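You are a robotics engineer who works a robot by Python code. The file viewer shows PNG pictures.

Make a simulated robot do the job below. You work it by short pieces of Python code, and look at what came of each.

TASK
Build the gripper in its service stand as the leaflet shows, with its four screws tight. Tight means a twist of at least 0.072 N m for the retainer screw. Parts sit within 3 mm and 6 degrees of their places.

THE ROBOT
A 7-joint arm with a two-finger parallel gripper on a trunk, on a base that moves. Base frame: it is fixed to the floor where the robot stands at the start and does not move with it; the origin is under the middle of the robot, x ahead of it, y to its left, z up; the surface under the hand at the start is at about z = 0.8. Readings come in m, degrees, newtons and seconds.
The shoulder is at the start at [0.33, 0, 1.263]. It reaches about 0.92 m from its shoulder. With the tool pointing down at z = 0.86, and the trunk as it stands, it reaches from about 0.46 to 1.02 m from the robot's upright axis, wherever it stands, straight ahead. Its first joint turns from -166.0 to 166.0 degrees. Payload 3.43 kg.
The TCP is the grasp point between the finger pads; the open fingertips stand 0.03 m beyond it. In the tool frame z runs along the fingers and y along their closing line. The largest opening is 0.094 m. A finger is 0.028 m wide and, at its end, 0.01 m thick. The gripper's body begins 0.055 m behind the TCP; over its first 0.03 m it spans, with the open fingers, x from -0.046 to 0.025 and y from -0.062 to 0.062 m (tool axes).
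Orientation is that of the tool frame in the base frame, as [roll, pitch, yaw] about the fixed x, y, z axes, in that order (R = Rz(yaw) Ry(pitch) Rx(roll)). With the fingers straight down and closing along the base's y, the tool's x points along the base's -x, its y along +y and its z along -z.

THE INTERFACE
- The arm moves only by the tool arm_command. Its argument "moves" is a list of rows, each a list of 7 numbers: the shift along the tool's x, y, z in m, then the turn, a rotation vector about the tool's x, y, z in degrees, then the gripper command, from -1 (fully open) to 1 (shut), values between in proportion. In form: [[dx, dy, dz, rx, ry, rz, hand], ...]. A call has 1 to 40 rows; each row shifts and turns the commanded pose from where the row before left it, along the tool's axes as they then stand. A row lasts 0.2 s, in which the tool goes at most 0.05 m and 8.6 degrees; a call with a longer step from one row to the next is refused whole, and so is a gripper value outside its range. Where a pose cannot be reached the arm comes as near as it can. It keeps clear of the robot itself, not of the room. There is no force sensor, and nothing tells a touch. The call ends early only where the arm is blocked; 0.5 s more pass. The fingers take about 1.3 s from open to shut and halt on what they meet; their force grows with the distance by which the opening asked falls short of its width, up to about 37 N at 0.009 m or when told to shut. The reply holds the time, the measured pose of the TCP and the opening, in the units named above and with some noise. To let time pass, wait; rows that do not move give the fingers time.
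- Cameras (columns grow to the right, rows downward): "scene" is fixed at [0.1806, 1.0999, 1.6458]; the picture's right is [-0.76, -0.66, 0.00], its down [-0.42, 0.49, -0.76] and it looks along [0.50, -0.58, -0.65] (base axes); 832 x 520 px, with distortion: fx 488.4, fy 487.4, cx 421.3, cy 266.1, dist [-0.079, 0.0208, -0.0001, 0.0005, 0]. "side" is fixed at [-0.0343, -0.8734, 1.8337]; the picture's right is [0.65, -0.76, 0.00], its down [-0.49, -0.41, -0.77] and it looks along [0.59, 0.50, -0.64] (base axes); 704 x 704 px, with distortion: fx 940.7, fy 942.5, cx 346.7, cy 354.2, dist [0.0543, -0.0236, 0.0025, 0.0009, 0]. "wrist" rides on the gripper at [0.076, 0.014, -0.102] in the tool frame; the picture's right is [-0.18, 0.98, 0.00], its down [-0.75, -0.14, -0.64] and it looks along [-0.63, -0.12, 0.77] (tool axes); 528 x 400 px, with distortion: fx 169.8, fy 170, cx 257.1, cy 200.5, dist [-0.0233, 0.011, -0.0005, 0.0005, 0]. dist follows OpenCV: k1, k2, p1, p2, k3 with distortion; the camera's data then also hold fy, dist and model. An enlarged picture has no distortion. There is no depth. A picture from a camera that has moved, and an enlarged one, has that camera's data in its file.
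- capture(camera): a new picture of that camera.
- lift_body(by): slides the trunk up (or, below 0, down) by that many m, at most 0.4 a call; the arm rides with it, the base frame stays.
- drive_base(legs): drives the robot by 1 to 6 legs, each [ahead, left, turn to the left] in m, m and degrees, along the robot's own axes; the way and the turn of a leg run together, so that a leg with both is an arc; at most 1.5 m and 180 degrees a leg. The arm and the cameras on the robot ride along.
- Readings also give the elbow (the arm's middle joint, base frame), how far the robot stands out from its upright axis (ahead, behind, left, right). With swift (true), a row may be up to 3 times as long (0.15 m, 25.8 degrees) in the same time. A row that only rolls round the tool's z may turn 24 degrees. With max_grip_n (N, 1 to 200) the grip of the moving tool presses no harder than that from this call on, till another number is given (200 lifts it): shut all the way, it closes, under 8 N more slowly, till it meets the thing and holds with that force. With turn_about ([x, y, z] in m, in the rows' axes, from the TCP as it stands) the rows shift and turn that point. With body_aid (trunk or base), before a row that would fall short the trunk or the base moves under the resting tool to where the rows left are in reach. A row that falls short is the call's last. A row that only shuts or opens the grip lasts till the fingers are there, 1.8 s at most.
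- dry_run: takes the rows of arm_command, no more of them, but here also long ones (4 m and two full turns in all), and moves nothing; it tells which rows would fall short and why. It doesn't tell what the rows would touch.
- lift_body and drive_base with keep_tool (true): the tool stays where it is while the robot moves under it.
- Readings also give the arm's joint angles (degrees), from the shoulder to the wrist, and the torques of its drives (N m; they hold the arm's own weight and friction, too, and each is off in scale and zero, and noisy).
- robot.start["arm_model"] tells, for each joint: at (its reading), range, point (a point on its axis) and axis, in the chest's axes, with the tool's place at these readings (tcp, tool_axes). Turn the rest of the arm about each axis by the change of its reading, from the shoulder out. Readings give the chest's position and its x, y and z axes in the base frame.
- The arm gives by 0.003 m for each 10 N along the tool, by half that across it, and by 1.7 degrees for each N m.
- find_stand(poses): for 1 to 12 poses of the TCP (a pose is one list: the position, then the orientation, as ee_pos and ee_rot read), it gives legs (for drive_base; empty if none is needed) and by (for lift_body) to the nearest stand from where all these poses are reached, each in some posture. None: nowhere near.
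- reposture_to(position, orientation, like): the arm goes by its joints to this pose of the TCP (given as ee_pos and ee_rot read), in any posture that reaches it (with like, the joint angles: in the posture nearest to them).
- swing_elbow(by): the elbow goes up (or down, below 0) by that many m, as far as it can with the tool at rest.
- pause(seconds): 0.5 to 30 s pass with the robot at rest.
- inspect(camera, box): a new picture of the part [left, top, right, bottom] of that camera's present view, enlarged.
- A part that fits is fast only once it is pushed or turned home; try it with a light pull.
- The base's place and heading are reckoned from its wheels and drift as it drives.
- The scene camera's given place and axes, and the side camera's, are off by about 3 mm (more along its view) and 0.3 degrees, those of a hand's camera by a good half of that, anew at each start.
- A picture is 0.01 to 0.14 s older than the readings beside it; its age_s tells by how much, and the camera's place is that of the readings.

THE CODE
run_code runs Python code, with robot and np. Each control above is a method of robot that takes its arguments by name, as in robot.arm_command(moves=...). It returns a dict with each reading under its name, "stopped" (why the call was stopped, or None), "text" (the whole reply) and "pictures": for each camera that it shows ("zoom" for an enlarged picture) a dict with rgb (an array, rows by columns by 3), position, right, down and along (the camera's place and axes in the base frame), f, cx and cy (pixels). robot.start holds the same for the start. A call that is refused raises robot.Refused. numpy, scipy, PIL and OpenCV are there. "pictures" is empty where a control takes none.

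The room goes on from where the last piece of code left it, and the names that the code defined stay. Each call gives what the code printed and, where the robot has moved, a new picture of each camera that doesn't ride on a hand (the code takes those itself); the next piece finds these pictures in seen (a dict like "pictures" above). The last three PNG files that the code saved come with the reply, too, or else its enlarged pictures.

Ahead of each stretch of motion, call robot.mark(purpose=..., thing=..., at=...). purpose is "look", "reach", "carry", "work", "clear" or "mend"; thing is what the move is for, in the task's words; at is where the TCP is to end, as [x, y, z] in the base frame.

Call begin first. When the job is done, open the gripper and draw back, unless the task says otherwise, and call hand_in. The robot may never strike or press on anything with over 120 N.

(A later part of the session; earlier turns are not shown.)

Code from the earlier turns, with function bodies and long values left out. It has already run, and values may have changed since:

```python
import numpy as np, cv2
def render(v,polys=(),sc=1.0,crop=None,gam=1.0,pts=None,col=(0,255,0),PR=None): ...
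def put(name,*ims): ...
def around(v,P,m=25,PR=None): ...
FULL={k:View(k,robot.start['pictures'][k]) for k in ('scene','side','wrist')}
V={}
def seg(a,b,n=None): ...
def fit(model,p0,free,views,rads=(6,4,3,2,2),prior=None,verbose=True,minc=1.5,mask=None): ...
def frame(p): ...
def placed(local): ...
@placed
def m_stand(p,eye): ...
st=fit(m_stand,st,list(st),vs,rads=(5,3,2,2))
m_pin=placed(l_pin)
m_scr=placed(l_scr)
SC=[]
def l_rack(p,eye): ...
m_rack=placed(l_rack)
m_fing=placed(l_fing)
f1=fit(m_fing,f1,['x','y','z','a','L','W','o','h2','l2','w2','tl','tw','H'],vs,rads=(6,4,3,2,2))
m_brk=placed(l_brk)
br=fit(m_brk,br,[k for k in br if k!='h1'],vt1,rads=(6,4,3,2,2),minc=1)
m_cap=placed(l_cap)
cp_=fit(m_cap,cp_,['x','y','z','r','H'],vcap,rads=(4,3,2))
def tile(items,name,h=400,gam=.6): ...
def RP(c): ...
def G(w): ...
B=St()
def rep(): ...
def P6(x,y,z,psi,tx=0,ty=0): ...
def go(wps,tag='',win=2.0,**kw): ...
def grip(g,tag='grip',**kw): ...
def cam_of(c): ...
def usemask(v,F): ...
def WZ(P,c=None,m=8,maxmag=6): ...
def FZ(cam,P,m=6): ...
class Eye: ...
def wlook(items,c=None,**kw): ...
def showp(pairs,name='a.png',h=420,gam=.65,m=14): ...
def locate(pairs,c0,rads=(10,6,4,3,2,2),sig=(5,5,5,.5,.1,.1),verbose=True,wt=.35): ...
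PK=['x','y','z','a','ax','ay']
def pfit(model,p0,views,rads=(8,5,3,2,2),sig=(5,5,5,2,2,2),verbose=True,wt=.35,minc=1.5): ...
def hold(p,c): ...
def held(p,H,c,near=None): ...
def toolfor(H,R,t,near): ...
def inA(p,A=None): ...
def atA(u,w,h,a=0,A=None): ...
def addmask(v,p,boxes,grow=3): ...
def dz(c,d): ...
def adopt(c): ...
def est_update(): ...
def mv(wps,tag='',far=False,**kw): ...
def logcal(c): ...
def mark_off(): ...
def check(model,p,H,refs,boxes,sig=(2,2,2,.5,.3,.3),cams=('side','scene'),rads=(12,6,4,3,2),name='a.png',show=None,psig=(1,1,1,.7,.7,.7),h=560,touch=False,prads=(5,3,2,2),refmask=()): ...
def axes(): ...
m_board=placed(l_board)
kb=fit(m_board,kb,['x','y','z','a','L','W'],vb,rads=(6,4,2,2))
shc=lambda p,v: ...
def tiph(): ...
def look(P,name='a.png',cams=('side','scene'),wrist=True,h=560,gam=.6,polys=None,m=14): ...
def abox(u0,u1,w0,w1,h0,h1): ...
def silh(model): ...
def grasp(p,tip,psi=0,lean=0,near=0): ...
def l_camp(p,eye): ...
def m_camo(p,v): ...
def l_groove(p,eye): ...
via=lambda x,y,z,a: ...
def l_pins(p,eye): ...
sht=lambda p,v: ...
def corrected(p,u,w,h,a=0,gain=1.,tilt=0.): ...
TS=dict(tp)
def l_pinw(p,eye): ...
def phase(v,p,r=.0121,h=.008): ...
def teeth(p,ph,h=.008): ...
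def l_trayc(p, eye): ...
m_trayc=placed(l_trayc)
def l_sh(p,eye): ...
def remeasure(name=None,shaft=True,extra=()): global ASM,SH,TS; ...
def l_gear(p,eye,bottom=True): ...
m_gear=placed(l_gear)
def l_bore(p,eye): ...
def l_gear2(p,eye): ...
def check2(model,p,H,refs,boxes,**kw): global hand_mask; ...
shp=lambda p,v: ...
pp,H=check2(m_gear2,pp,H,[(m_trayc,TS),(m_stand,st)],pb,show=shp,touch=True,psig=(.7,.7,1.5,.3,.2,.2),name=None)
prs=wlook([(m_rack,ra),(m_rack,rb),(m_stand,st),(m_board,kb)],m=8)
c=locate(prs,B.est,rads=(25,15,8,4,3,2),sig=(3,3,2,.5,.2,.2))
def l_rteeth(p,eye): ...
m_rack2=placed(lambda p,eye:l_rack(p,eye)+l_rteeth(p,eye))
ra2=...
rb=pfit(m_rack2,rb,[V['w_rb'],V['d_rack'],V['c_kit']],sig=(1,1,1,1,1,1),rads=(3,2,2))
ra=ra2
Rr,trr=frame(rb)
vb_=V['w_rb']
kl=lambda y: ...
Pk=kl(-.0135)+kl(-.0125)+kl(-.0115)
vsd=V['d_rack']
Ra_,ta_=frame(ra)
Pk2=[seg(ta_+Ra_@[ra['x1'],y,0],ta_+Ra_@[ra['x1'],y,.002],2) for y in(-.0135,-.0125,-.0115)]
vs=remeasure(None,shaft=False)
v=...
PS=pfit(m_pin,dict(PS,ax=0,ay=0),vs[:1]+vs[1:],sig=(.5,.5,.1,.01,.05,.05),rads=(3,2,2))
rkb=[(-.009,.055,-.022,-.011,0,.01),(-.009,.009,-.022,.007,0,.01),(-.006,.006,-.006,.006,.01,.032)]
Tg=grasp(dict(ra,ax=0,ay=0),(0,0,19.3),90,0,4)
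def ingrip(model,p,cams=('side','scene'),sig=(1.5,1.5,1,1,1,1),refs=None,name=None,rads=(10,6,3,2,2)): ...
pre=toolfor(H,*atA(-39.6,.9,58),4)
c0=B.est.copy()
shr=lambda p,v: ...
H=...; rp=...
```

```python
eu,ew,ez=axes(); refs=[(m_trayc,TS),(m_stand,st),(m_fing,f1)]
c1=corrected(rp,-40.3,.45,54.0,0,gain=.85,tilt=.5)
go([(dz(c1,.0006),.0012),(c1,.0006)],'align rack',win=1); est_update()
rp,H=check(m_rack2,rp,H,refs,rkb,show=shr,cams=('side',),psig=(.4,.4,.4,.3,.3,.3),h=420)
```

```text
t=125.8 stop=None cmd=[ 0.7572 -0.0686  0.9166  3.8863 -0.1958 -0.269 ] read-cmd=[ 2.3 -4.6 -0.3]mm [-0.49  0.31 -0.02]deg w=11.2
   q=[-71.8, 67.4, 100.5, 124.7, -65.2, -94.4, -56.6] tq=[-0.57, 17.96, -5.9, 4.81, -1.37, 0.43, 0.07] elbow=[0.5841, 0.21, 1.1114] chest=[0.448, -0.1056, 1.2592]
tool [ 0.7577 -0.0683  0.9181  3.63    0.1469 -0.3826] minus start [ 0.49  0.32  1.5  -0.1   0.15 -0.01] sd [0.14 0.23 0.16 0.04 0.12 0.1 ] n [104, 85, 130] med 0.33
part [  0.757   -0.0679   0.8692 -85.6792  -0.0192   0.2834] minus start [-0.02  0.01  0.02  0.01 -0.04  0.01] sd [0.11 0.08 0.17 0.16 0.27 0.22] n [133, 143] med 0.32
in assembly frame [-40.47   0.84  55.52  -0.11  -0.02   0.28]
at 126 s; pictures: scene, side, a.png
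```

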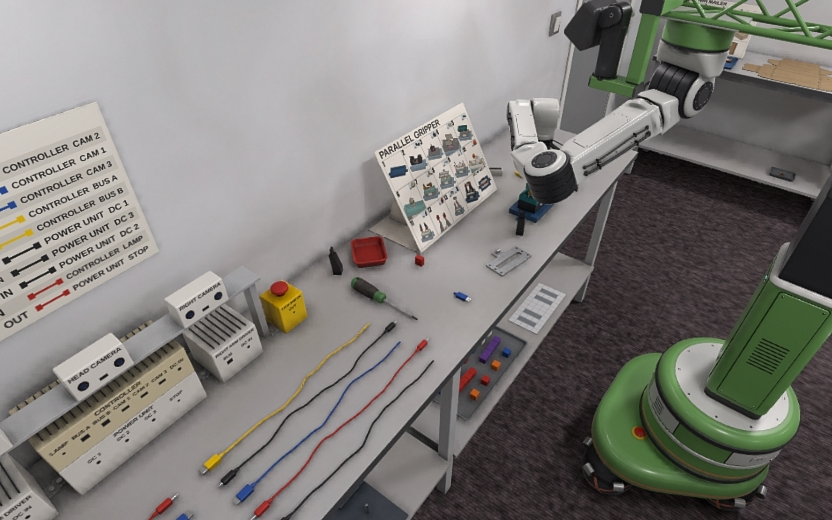

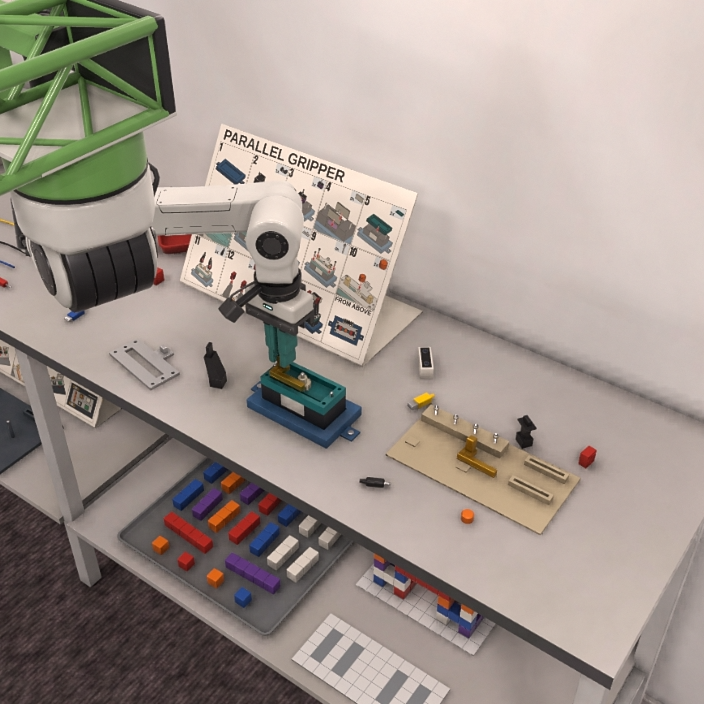

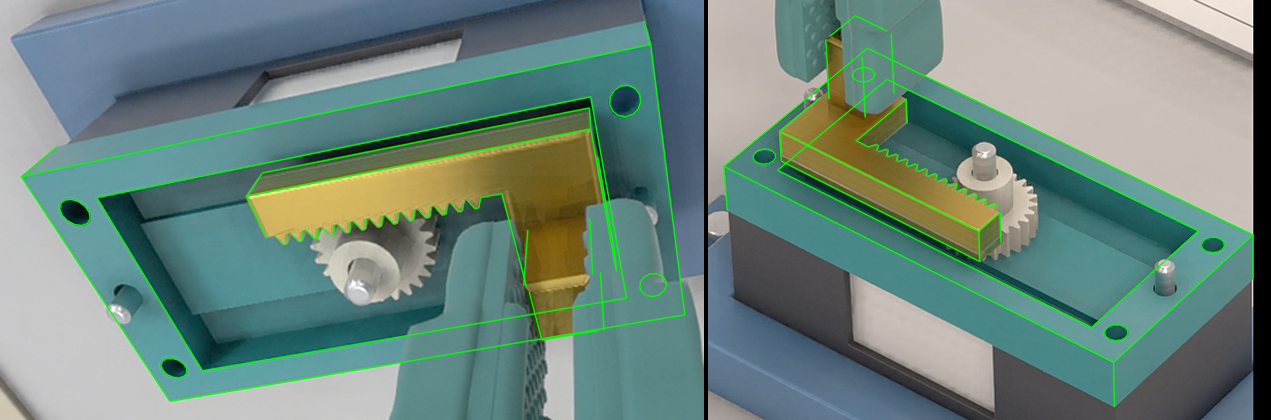

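```python
c1=corrected(rp,-40.25,.45,50.0,0,gain=1)
go([(dz(c1,.004),.0015),(c1,.0015)],'enter rack',win=1); est_update()
rp,H=check(m_rack2,rp,H,refs,rkb,show=shr,cams=('side',),psig=(.6,.6,.8,.5,1,1),h=420,touch=True,prads=(7,5,3,2,2))
```

```text
t=127.0 stop=None cmd=[ 0.7573 -0.0685  0.9125  3.9935 -0.1986 -0.2682] read-cmd=[ 0.6 -4.8  1.7]mm [-0.49  0.2   0.17]deg w=11.2
   q=[-71.9, 67.1, 100.8, 124.4, -65.1, -94.3, -56.3] tq=[-0.37, 16.17, -2.51, 3.35, -0.24, 0.5, 0.15] elbow=[0.5834, 0.2073, 1.1095] chest=[0.4478, -0.1056, 1.2595]
readings: deflection [-1.1 -0.4  3.  -0.1 -0.2  0.3]
tool [ 0.7568 -0.0686  0.9156  3.6364  0.0304 -0.0838] minus start [-0.55 -0.06  0.08 -0.02  0.06  0.03] sd [0.14 0.22 0.17 0.04 0.11 0.1 ] n [103, 81, 130] med 0.31
pressed back by [-0.55 -0.06  3.09]
part [  0.7557  -0.0683   0.8669 -85.8032  -0.4175   0.1792] minus start [-0.07 -0.05  0.09 -0.13 -0.09 -0.01] sd [0.15 0.09 0.25 0.2  0.56 0.34] n [130, 144] med 0.29
in assembly frame [-40.12  -0.44  53.18  -0.23  -0.42   0.18]
at 127 s; pictures: scene, side, a.png
```

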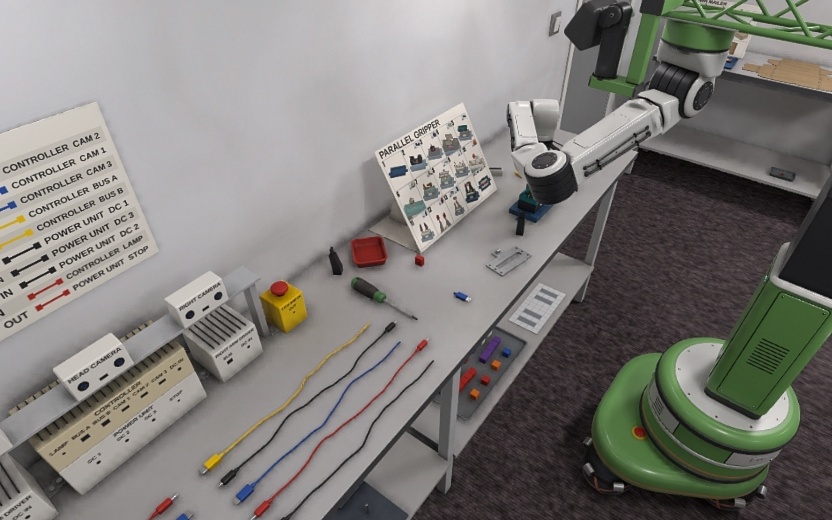

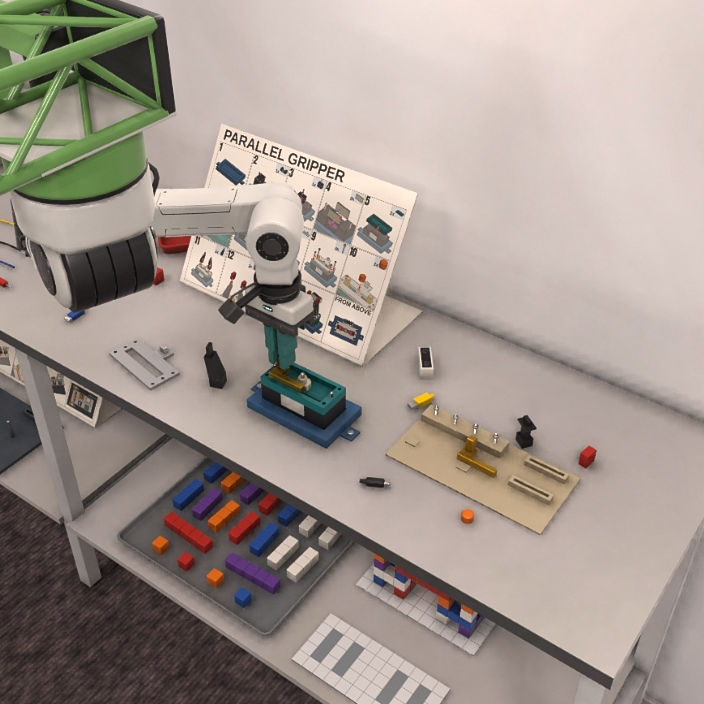

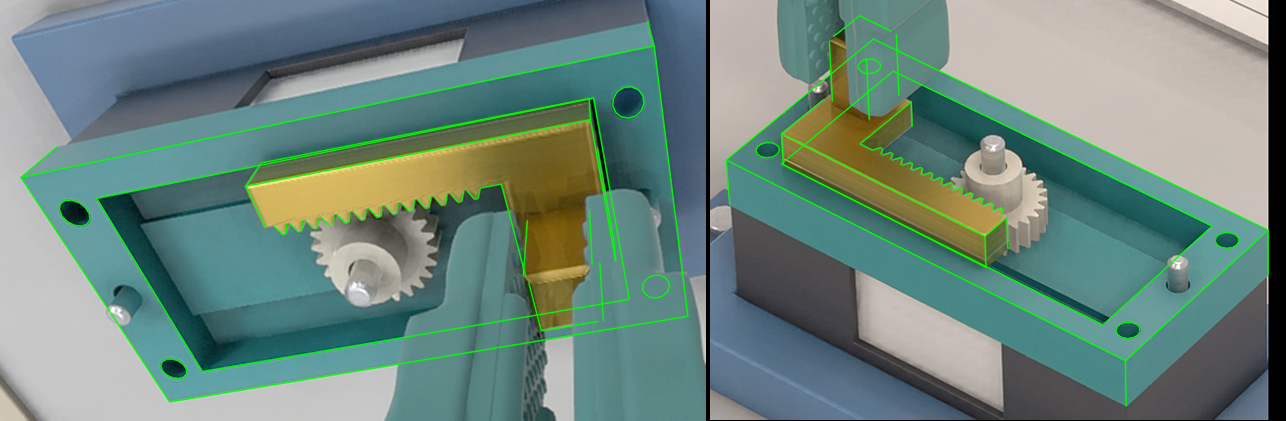

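```python
robot.mark(purpose='mend',thing='rack',at=[float(x) for x in dz(B.est,-.0105)[:3]])
c0=B.cmd.copy(); c1=c0+1.7*ez+.9*ew+P6(0,0,0,.15)
go([(c0+1.7*ez+.2*ew,.0017),(c1,.0005),(c1-1.7*ez,.0012)],'slide rack',win=.5); est_update()
rp,H=check(m_rack2,rp,H,refs,rkb,show=shr,cams=('side',),psig=(.6,.6,.8,.5,1,1),h=420,touch=True,prads=(7,5,3,2,2),rads=(20,12,6,4,2))
```

```text
t=128.1 stop=None cmd=[ 0.7582 -0.0684  0.9125  4.1435 -0.1986 -0.2682] read-cmd=[ 0.7 -5.3  1.5]mm [-0.25 -0.37 -0.17]deg w=11.1
   q=[-72.4, 66.9, 100.8, 124.3, -65.0, -93.8, -56.1] tq=[0.15, 17.06, -4.71, 4.15, -0.87, 0.55, 0.03] elbow=[0.5825, 0.2105, 1.1064] chest=[0.4479, -0.1057, 1.2592]
readings: deflection [ 0.  -0.3  2.2  0.2 -0.7 -0. ]
tool [ 0.7579 -0.068   0.9147  4.0619 -0.5186 -0.4043] minus start [-0.33  0.45  0.   -0.03  0.07  0.02] sd [0.14 0.22 0.16 0.04 0.11 0.1 ] n [103, 86, 129] med 0.32
pressed back by [-0.33  0.45  2.2 ]
part [  0.757   -0.0683   0.866  -85.4809  -0.369   -0.5019] minus start [-0.14 -0.02  0.06 -0.1  -0.23 -0.11] sd [0.15 0.1  0.25 0.2  0.57 0.34] n [131, 145] med 0.37
in assembly frame [-40.09   0.81  52.35   0.09  -0.37  -0.5 ]
at 128 s; pictures: scene, side, a.png
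```

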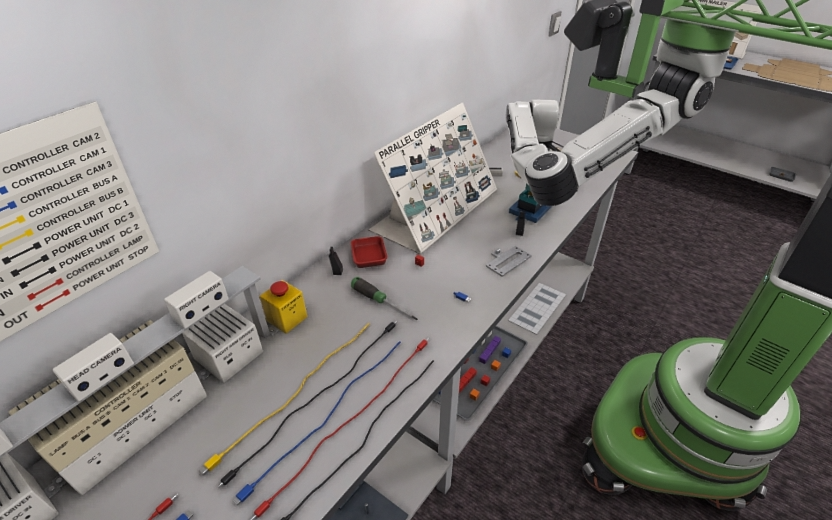

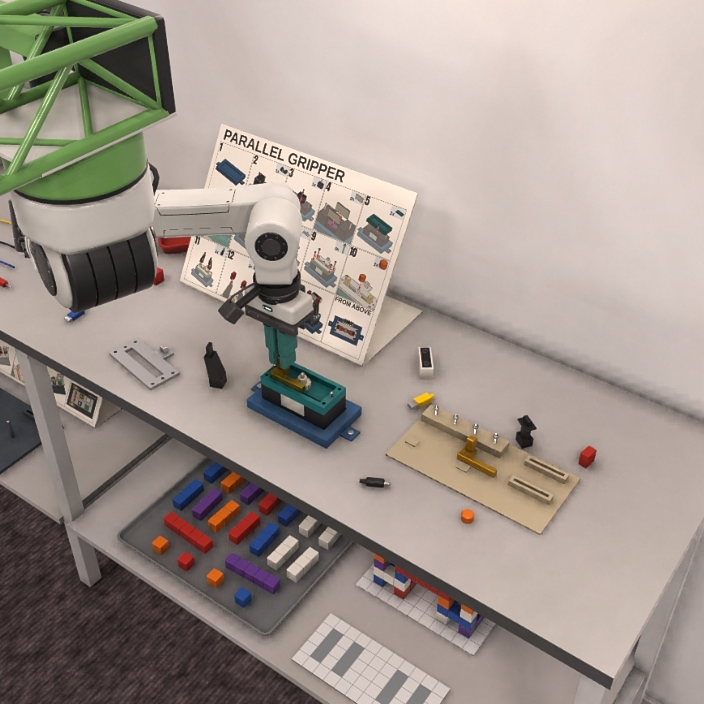

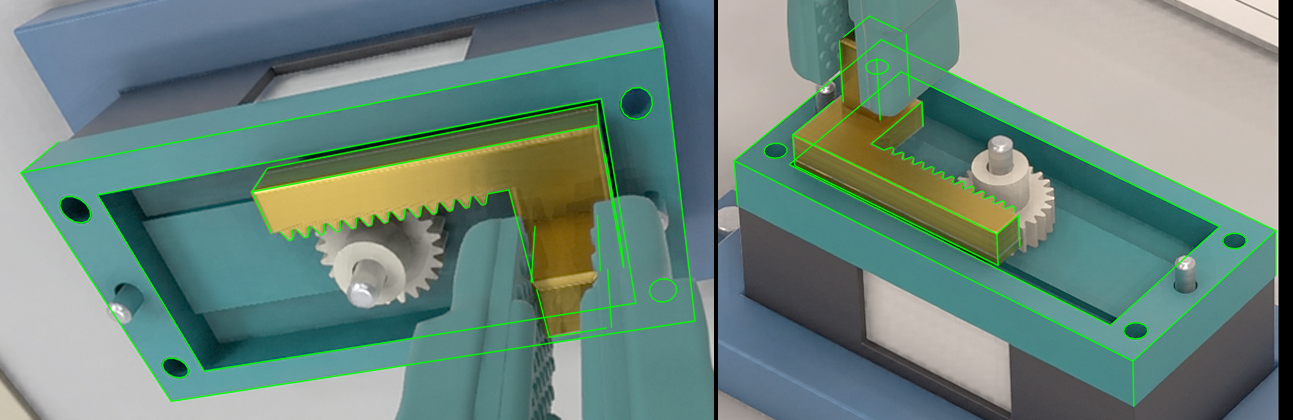

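```python
c0=B.cmd.copy(); c1=c0+1.0*ez-.65*ew
go([(c1,.0006),(c1-2.0*ez,.001)],'slide rack',win=.5); est_update()
rp,H=check(m_rack2,rp,H,refs,rkb,show=shr,cams=('side',),psig=(.6,.6,.8,.5,1,1),h=420,touch=True,prads=(7,5,3,2,2),rads=(20,12,6,4,2))
```

```text
t=129.4 stop=None cmd=[ 0.7576 -0.0685  0.9115  4.1435 -0.1986 -0.2682] read-cmd=[ 0.9 -4.9 -0.1]mm [-0.35 -0.77 -0.2 ]deg w=11.2
   q=[-73.0, 66.7, 101.0, 124.4, -64.9, -93.4, -55.7] tq=[-0.25, 16.47, -2.88, 3.41, -0.67, -0.15, 0.2] elbow=[0.5743, 0.2085, 1.1074] chest=[0.4479, -0.1056, 1.2594]
readings: deflection [-0.6  0.2  1.7  0.1 -1.1 -0.1]
tool [ 0.7572 -0.0673  0.9134  4.1188 -0.9172 -0.5389] minus start [-0.36  1.19  0.22  0.08  0.06 -0.02] sd [0.13 0.21 0.16 0.04 0.11 0.1 ] n [103, 86, 129] med 0.31
pressed back by [-0.36  1.19  1.91]
part [  0.7565  -0.0683   0.865  -85.4254  -0.2147  -1.7637] minus start [ 0.07 -0.44  0.25  0.    0.05 -0.85] sd [0.17 0.1  0.26 0.22 0.62 0.35] n [133, 145] med 0.44
in assembly frame [-40.05   0.31  51.32   0.15  -0.21  -1.76]
at 129 s; pictures: scene, side, a.png
```

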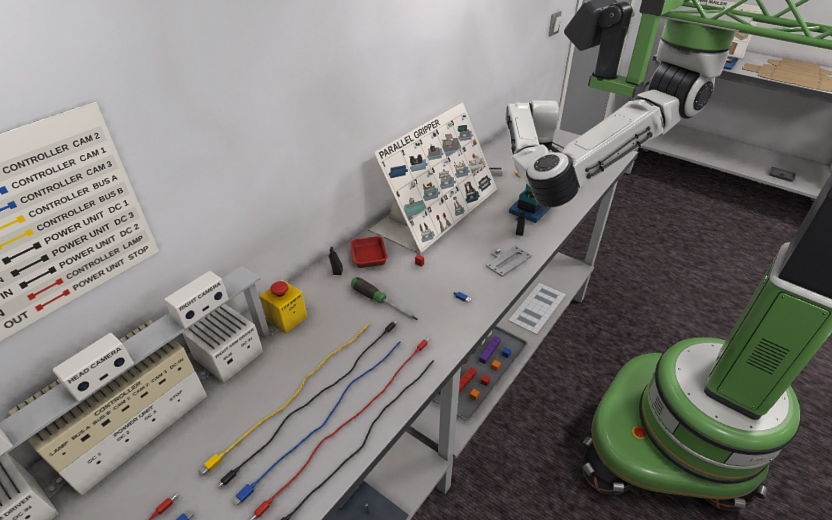

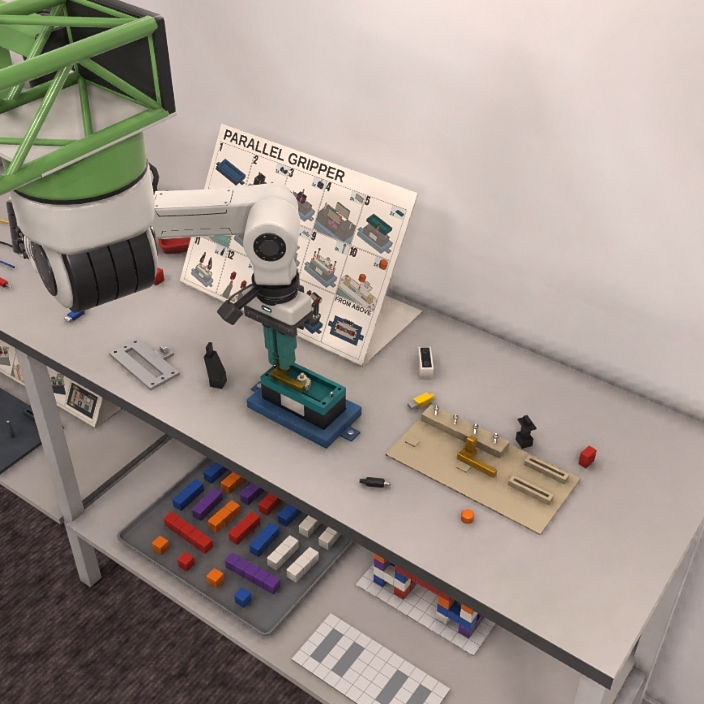

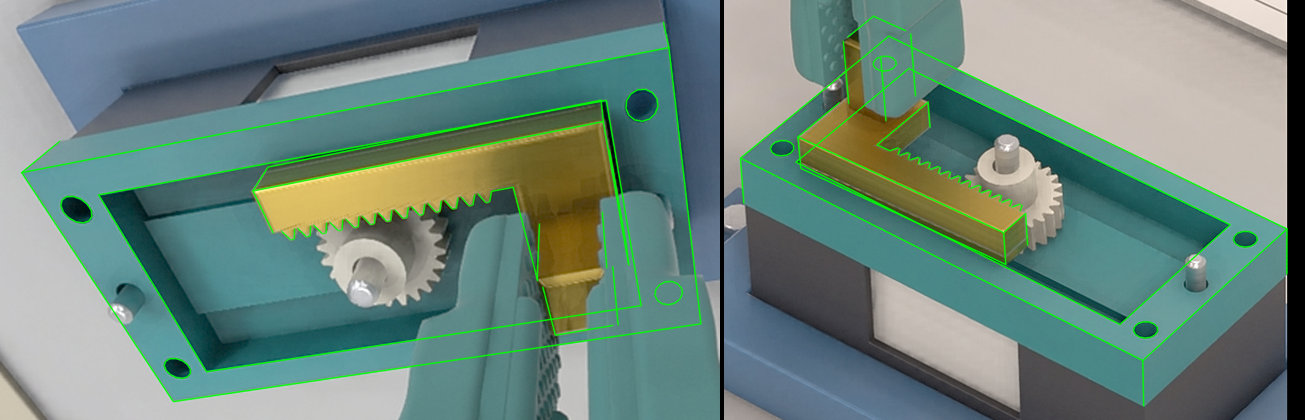

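```python
c0=B.cmd.copy(); c1=c0+1.5*ez-.85*ew+P6(0,0,0,-.25)
go([(c0+1.5*ez-.3*ew,.0015),(c1,.0005),(c1-1.5*ez,.001)],'slide rack',win=.5); est_update()
rp,H=check(m_rack2,rp,H,refs,rkb,show=shr,cams=('side',),psig=(.6,.6,.8,.5,1,1.5),h=420,touch=True,prads=(9,7,5,3,2,2),rads=(20,12,6,4,2))
def pinion_now(masks=()):
    global PS
    P=m_pin(PS,Eye(cam_of(B.est)[0])); vs=[WZ(P,m=14),FZ('side',P)]
    for v in vs:
        for pp_,bb in masks: addmask(v,pp_,bb,1)
    PS=pfit(m_pin,PS,vs,sig=(.7,.7,.1,.01,.05,.05),rads=(5,3,2,2),verbose=False); print('pinion',inA(PS),[phase(v,PS,h=.0077) for v in vs]); return vs
vs=pinion_now([(rp,rkb)])
put('b.png',render(vs[0],[],1.6,gam=.8),render(vs[1],[],4,around(vs[1],m_gear(PS,vs[1]),45),gam=.8))
```

```text
t=130.8 stop=None cmd=[ 0.7567 -0.0685  0.9115  3.8935 -0.1986 -0.2682] read-cmd=[ 1.3 -4.8 -2.1]mm [-0.19  0.13 -0.24]deg w=11.2
   q=[-72.4, 66.8, 101.3, 124.5, -64.2, -93.9, -56.3] tq=[0.42, 17.1, -4.58, 5.68, -1.91, 0.03, 0.17] elbow=[0.5791, 0.2073, 1.1084] chest=[0.4481, -0.1056, 1.2592]
readings: deflection [ 0.3 -0.  -0.4  0.3 -0.2 -0.2]
tool [ 0.7568 -0.0679  0.9114  3.9269 -0.0187 -0.5032] minus start [ 0.09  0.7  -0.1   0.02  0.05  0.07] sd [0.13 0.22 0.15 0.04 0.11 0.1 ] n [103, 87, 130] med 0.28
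pressed back by [ 0.09  0.7  -0.1 ]
part [  0.7561  -0.0681   0.8631 -85.6299   0.228   -0.9198] minus start [ 0.05  0.06  0.08 -0.02  0.41 -0.06] sd [0.2  0.1  0.28 0.23 0.7  0.37] n [126, 128] med 0.39
in assembly frame [-40.34  -0.04  49.37  -0.06   0.23  -0.92]
pinion [-0.2   0.17 44.91 93.07  0.    0.  ] [(np.float64(7.54), np.float64(83.2)), (np.float64(7.51), np.float64(67.6))]
at 131 s; pictures: scene, side, a.png, b.png
```

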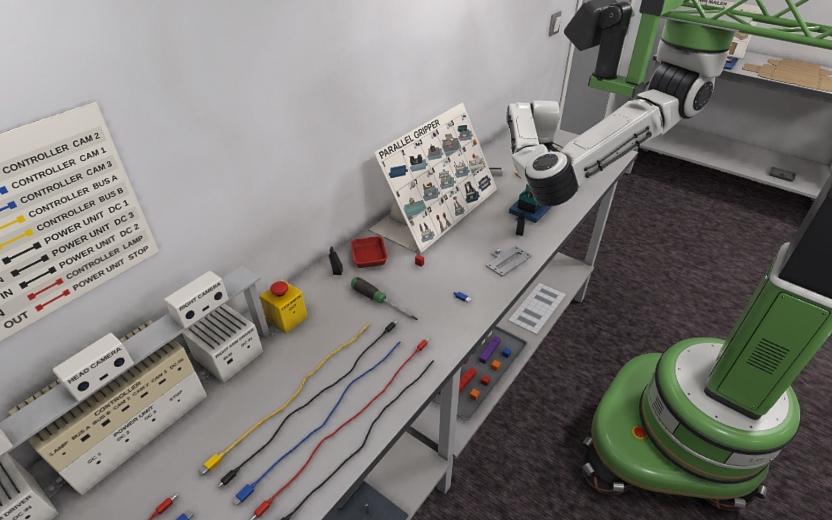

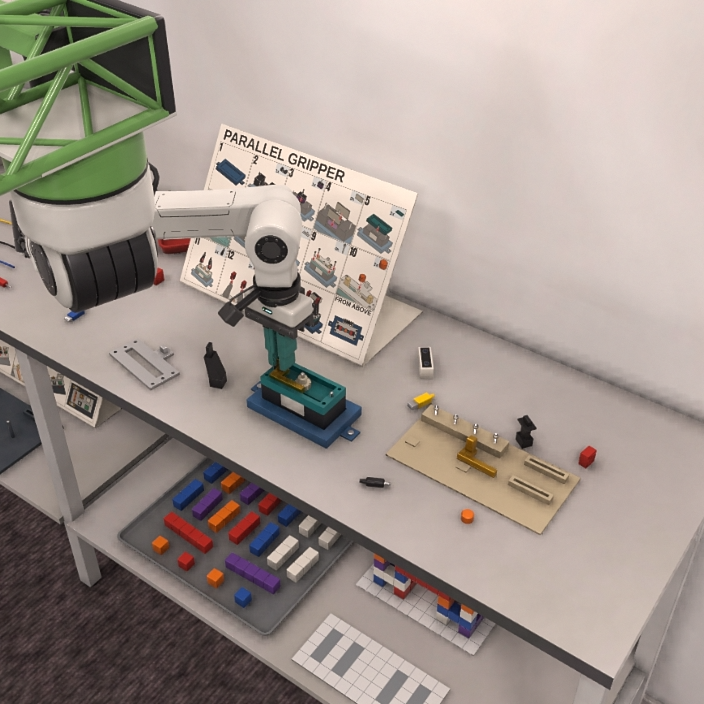

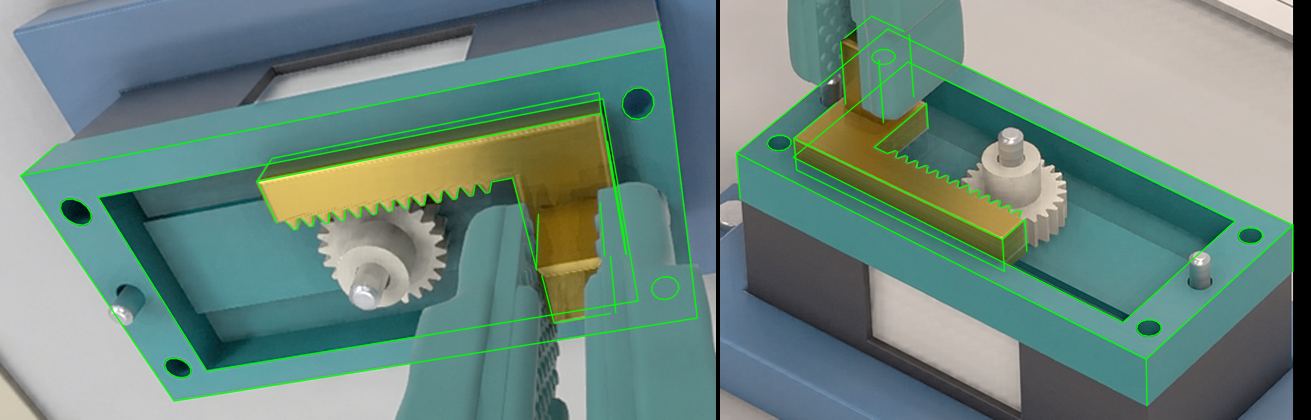

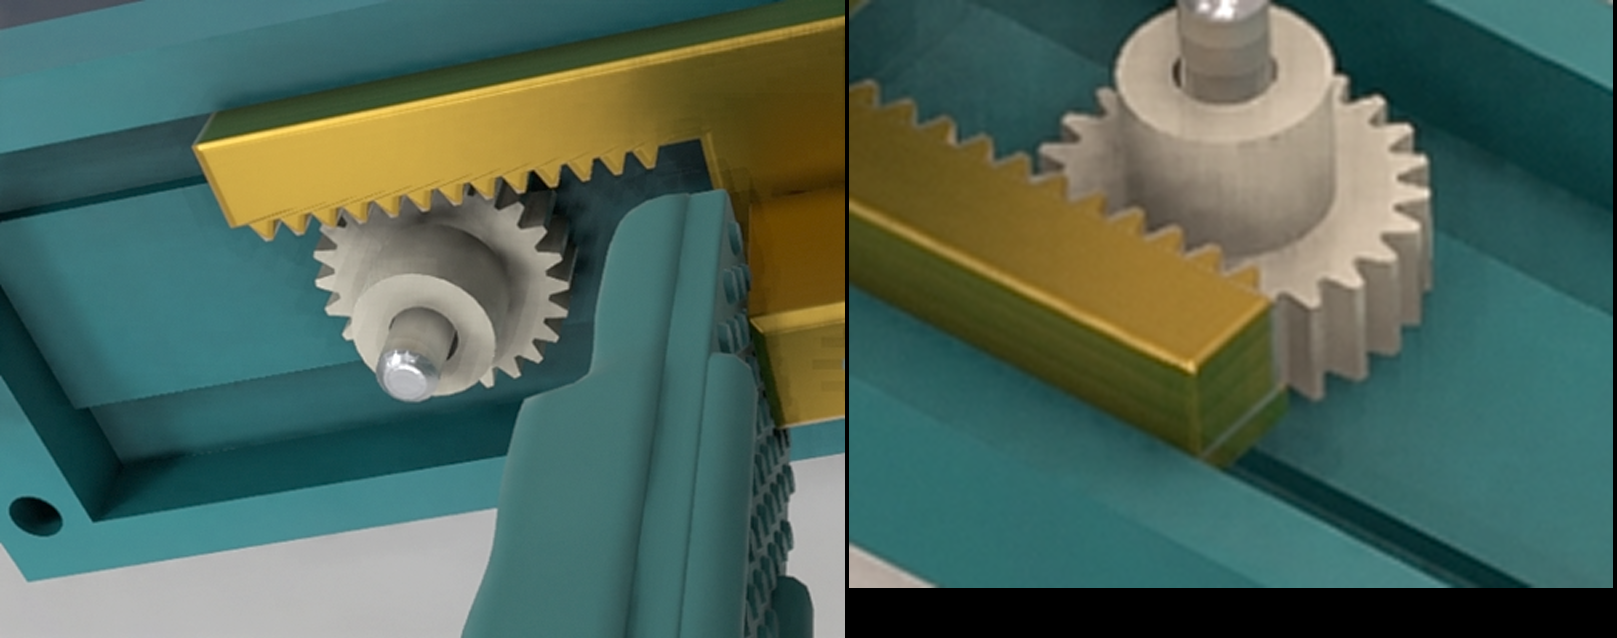

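```python
robot.mark(purpose='carry',thing='rack',at=[float(x) for x in dz(B.est,-.0067)[:3]])
adopt(B.est.copy()); mark_off()
c1=corrected(rp,-40.3,-.04,45.5,0,tilt=.7)
go([(c1,.0015),(c1-4.5*ez,.0015)],'seat rack',win=1); est_update()
def m_rack3(p,v):
    R,t=frame(p); return [P for P in m_rack2(p,v) if ((P-t)@R)[:,2].min()>.008]
rp,H=check(m_rack3,rp,H,refs,rkb,show=lambda p,v:m_rack3(p,v)+m_trayc(TS,v),cams=('side',),psig=(.6,.6,.8,.5,1,1.5),h=420,touch=True,prads=(9,7,5,3,2,2),rads=(20,12,6,4,2))
vs=pinion_now([(rp,rkb)])
put('b.png',render(vs[0],[],1.3,gam=.8),render(vs[1],[],3.3,around(vs[1],m_gear(PS,vs[1]),45),gam=.8))
```

```text
t=132.3 stop=None cmd=[ 0.757  -0.0684  0.9031  3.9469  0.4315 -0.0599] read-cmd=[ 0.4 -5.2  0.7]mm [-0.15 -0.11 -0.22]deg w=11.2
   q=[-71.9, 67.1, 102.3, 123.9, -64.0, -93.1, -56.6] tq=[-0.14, 17.12, -4.24, 4.46, -0.94, 0.34, 0.17] elbow=[0.5819, 0.2059, 1.1086] chest=[0.4471, -0.1064, 1.259]
readings: deflection [-1.   0.4  2.5  0.  -0.3  0.1]
tool [ 0.757  -0.0681  0.9049  3.9629  0.2985 -0.2397] minus start [-0.01  0.29 -0.73 -0.05 -0.01 -0.04] sd [0.12 0.2  0.15 0.04 0.11 0.1 ] n [103, 76, 130] med 0.31
pressed back by [-0.01  0.29  1.81]
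part [  0.7562  -0.0681   0.8563 -85.5903   0.1084  -0.4907] minus start [ 0.17 -0.   -0.18 -0.    0.12  0.09] sd [0.22 0.11 0.29 0.25 0.78 0.38] n [100, 108] med 0.31
in assembly frame [-40.31   0.08  42.63  -0.02   0.11  -0.49]
pinion [-0.17  0.17 44.94 93.07  0.    0.  ] [(np.float64(7.77), np.float64(94.7)), (np.float64(7.51), np.float64(61.5))]
at 132 s; pictures: scene, side, a.png, b.png
```

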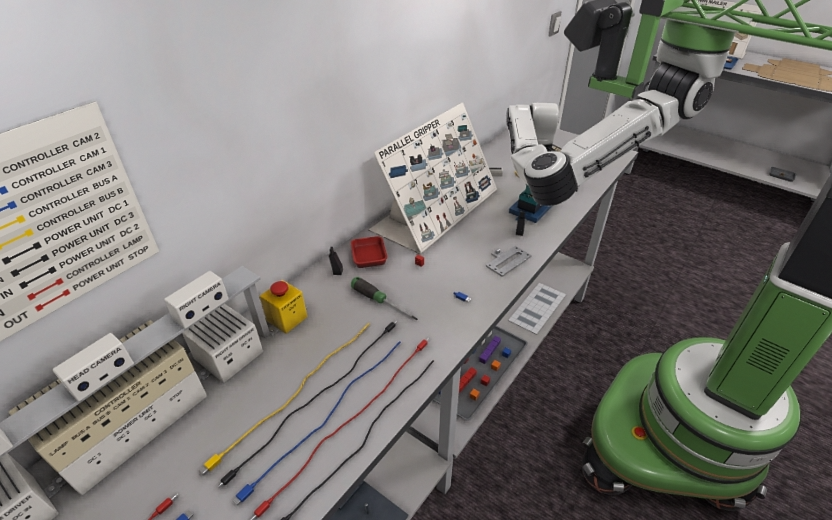

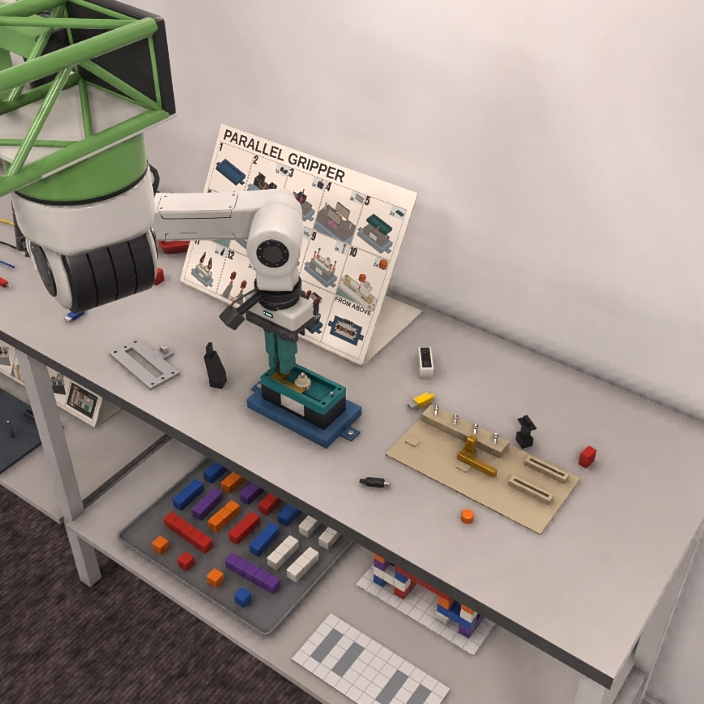

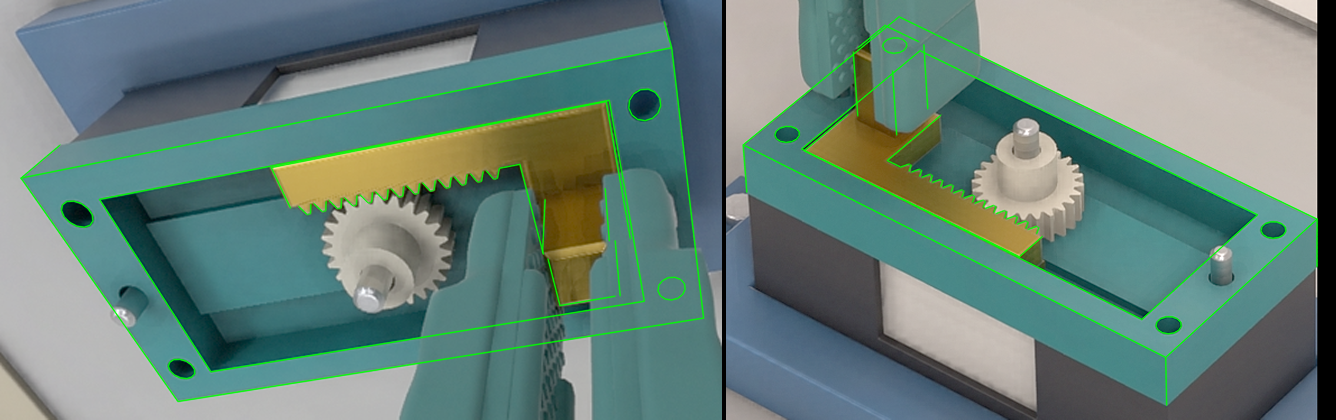

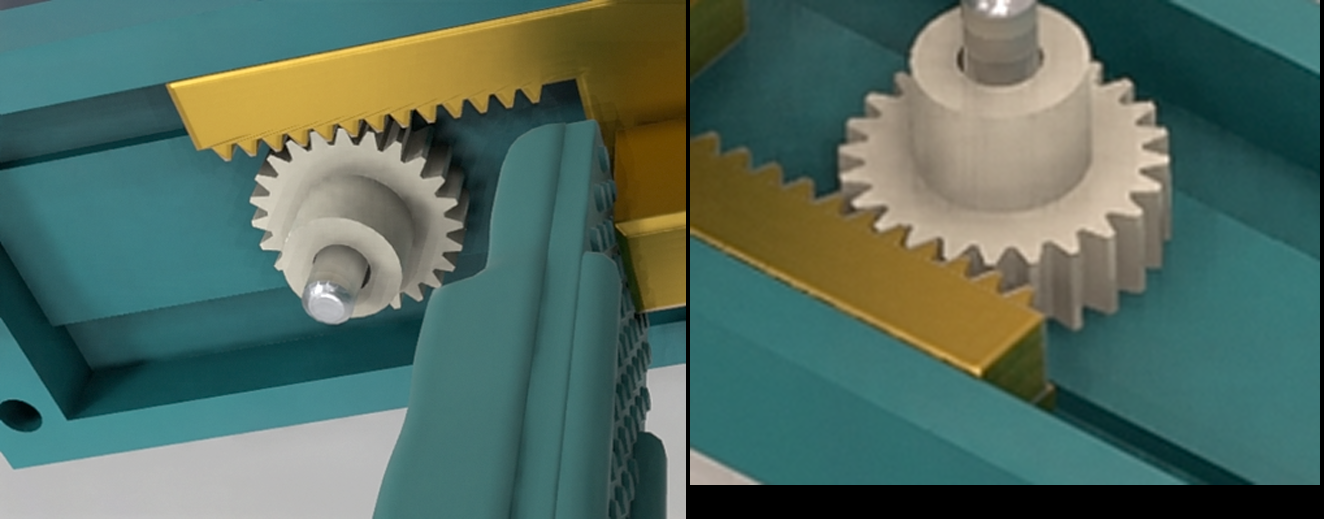

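```python
RA=dict(rp)
robot.mark(purpose='clear',thing='rack',at=[float(x) for x in dz(B.est,.04)[:3]])
grip(G(.022),quiet=True)
Tg=grasp(rb,(0,0,19.3),90,0,4); print(Tg)
robot.mark(purpose='reach',thing='rack',at=[float(x) for x in Tg[:3]])
c0=B.cmd+B.err; back=lambda T,d:np.r_[T[:3]-RP(T)[:,2]*d,T[3:]]; pre=back(Tg,.022)
mv([(dz(c0,.028),.015),(P6(.768,-.105,.945,4),.035),(dz(pre,.03),.04,G(.028)),(back(pre,.004),.014),(pre,.003)],'to rack',far=True,win=2.2)
def m_screws(p,v): return sum([m_scr(s,v) for s in SC[:3]],[])
prs=wlook([(m_rack2,rb),(m_cap,cp_),(m_board,kb),(m_brk,br)],m=8)
c=locate(prs,B.est,rads=(25,15,8,4,3,2),sig=(3,3,2,.5,.2,.2)); logcal(c); adopt(c); mark_off(); showp([prs[0],prs[1],prs[3]],'b.png',h=300)
vs=remeasure(None,shaft=False)
RA=pfit(m_rack3,dict(RA,ax=0,ay=0),vs,sig=(.7,.7,.7,.5,.5,.5),rads=(3,2,2)); print(inA(RA))
PS=pfit(m_pin,PS,vs,sig=(.5,.5,.1,.01,.05,.05),rads=(3,2,2)); print(inA(PS),[phase(v,PS,h=.0077) for v in vs])
tile([(lambda p,v:m_gear(PS,v)+m_rack3(RA,v),None,v) for v in vs],'a.png',400)
```

```text
[ 0.8559 -0.3639  0.854   2.6971 -0.4462  6.9601]
t=137.2 stop=None cmd=[ 0.8586 -0.3637  0.8758  2.6971 -0.4462  6.9601] read-cmd=[ 0.  -5.9  0.1]mm [-0.2   0.24  0.04]deg w=28.1
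   q=[-14.1, 61.8, 85.2, 81.7, -67.8, -93.0, -68.1] tq=[-0.11, 25.64, -7.03, 5.55, -1.61, 0.14, 0.06] elbow=[0.7753, -0.0564, 1.0864] chest=[0.448, -0.106, 1.2613]
tool [ 0.8586 -0.3638  0.8767  2.6053 -0.3644  6.9409] minus start [ 0.02 -0.01  0.83 -0.09  0.08 -0.02] sd [0.24 0.17 0.34 0.07 0.17 0.16] n [195, 39, 33, 0] med 0.42
part [  0.7592  -0.1083   0.8519 -85.5765   0.0203   0.0189] minus start [-0.06  0.02  0.   -0.    0.01  0.  ] sd [0.13 0.13 0.13 0.13 0.09 0.08] n [142, 158] med 0.13
tray [-0.02 -0.05 38.17 -0.    0.02  0.02]
part [  0.756   -0.0681   0.8563 -85.6478  -0.0245  -0.004 ] minus start [-0.26  0.04 -0.01 -0.06 -0.02 -0.  ] sd [0.21 0.16 0.19 0.28 0.44 0.28] n [155, 153] med 0.26
[-40.35  -0.13  42.62  -0.07  -0.02  -0.  ]
part [ 0.7594 -0.108   0.8586  7.5     0.0007  0.0013] minus start [-0.04  0.1   0.02  0.   -0.   -0.  ] sd [0.17 0.18 0.09 0.01 0.05 0.05] n [53, 53] med 0.33
[-0.25  0.19 44.95 93.08  0.    0.  ] [(np.float64(7.73), np.float64(65.9)), (np.float64(7.85), np.float64(22.6))]
at 137 s; pictures: scene, side, b.png, a.png
```

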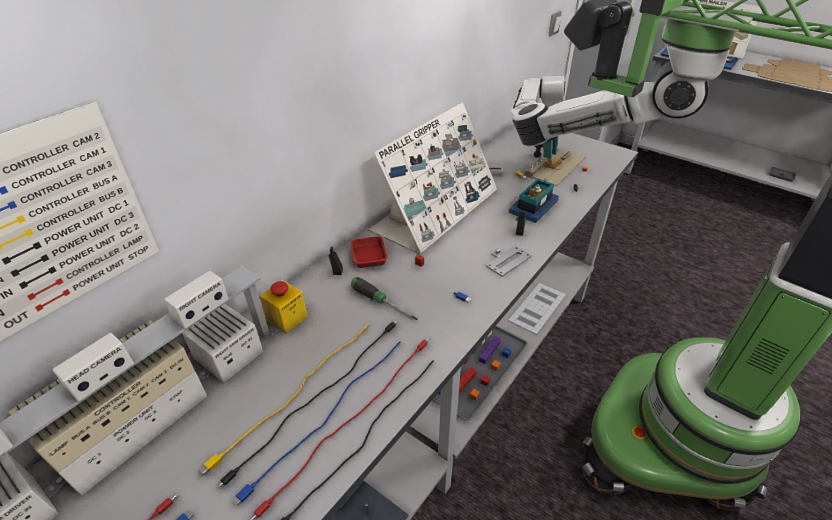

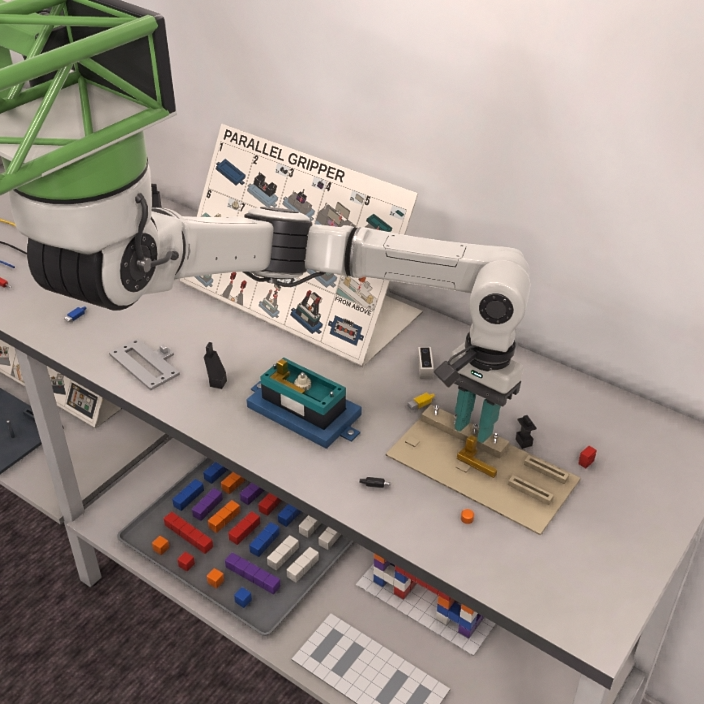

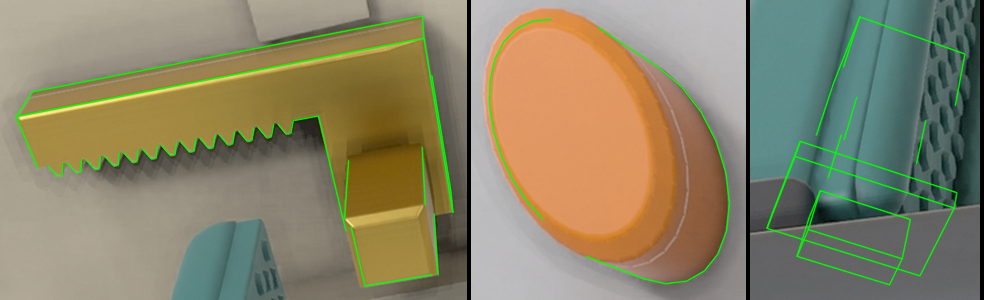

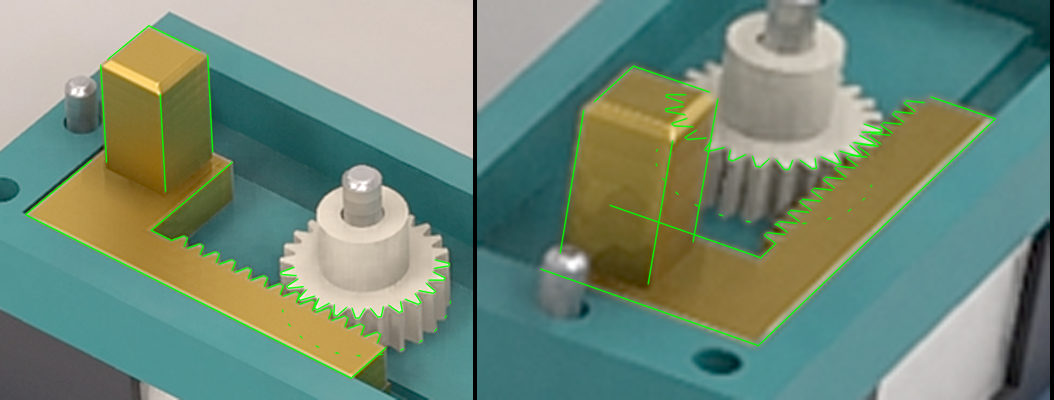

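```python
PS['a']=7.75
mv([(back(Tg,.006),.008),(Tg,.003)],'down rack',quiet=True,win=1.5)
grip(1.)
assert .009<B.r['width']<.013
rp,H=ingrip(m_rack2,rb,cams=('side',),refs=[(m_cap,cp_),(m_board,kb),(m_stand,st)],sig=(1.5,1.5,1,1.5,1,1))
pre=toolfor(H,*atA(39.8,-.7,58.5,180),-175); print(pre)
robot.mark(purpose='carry',thing='rack',at=[float(x) for x in dz(pre,-.0158)[:3]])
c0=B.est.copy()
mv([(dz(c0,.03),.015),(P6(.845,-.34,.935,-15,0,4),.03),(dz(pre,.035)+P6(.006,-.02,0,25),.04),(dz(pre,.018),.014),(dz(pre,.004),.01),(pre,.003)],'carry rack',far=True,win=2)
rp=held(rp,H,B.est,near=94)
refs=[(m_trayc,TS),(m_stand,st),(m_rack3,RA),(m_fing,f1)]
rp,H=check(m_rack2,rp,H,refs,rkb,show=shr,rads=(25,15,8,4,3,2),sig=(3,3,2,.5,.3,.3),psig=(.7,.7,.7,.5,.7,.7),h=420)
```

```text
t=139.7 stop=None cmd=[ 0.8559 -0.3639  0.854   2.7889 -0.5281  6.9794] read-cmd=[-2.5 -6.8 -1.9]mm [-0.38  0.16 -0.49]deg w=11.4
   q=[-14.4, 59.7, 86.2, 80.7, -65.7, -90.9, -67.2] tq=[-0.23, 24.38, -6.55, 6.06, -1.48, 0.28, 0.1] elbow=[0.7686, -0.0559, 1.0759] chest=[0.448, -0.106, 1.2613]
tool [ 0.8561 -0.3637  0.8532  2.5886 -0.4623  6.9201] minus start [ 0.18  0.18 -0.75 -0.11 -0.02 -0.04] sd [0.26 0.4  0.42 0.11 0.16 0.18] n [39, 33, 15] med 0.39
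part [  0.8502  -0.3638   0.8063 -87.0098  -7.3197  -0.0952] minus start [ 0.09  0.52 -0.07  0.29 -0.35  0.02] sd [0.18 0.12 0.3  0.23 0.61 0.42] n [124, 140] med 0.36
in hand [ 0.19  0.36 47.33]
[   0.7617   -0.1476    0.9195 -175.9727   -0.0238    0.3842]
t=146.2 stop=None cmd=[   0.7617   -0.1476    0.9195 -175.9727   -0.0238    0.3842] read-cmd=[-1.  -5.9 -2.6]mm [-0.33  0.2   0.03]deg w=11.3
   q=[-51.5, 82.2, 108.9, 122.8, -73.2, -79.0, 102.8] tq=[-0.51, 20.4, -6.29, 3.61, -1.28, 0.44, 0.1] elbow=[0.6976, 0.1609, 1.1981] chest=[0.448, -0.1057, 1.2609]
tool [   0.7596   -0.1468    0.9187 -176.158     0.2562    0.1901] minus start [-2.13  0.81 -0.87 -0.19  0.28 -0.19] sd [0.17 0.11 0.25 0.04 0.08 0.11] n [114, 83, 130, 140] med 0.48
part [ 0.7597 -0.1469  0.8713 94.2171 -0.4708 -0.072 ] minus start [ 0.07  0.05  0.02 -0.02 -0.26  0.19] sd [0.16 0.12 0.27 0.22 0.54 0.36] n [122, 39, 96] med 0.37
in assembly frame [ 38.57  -2.51  57.65 179.79  -0.47  -0.07]
at 146 s; pictures: scene, side, a.png
```

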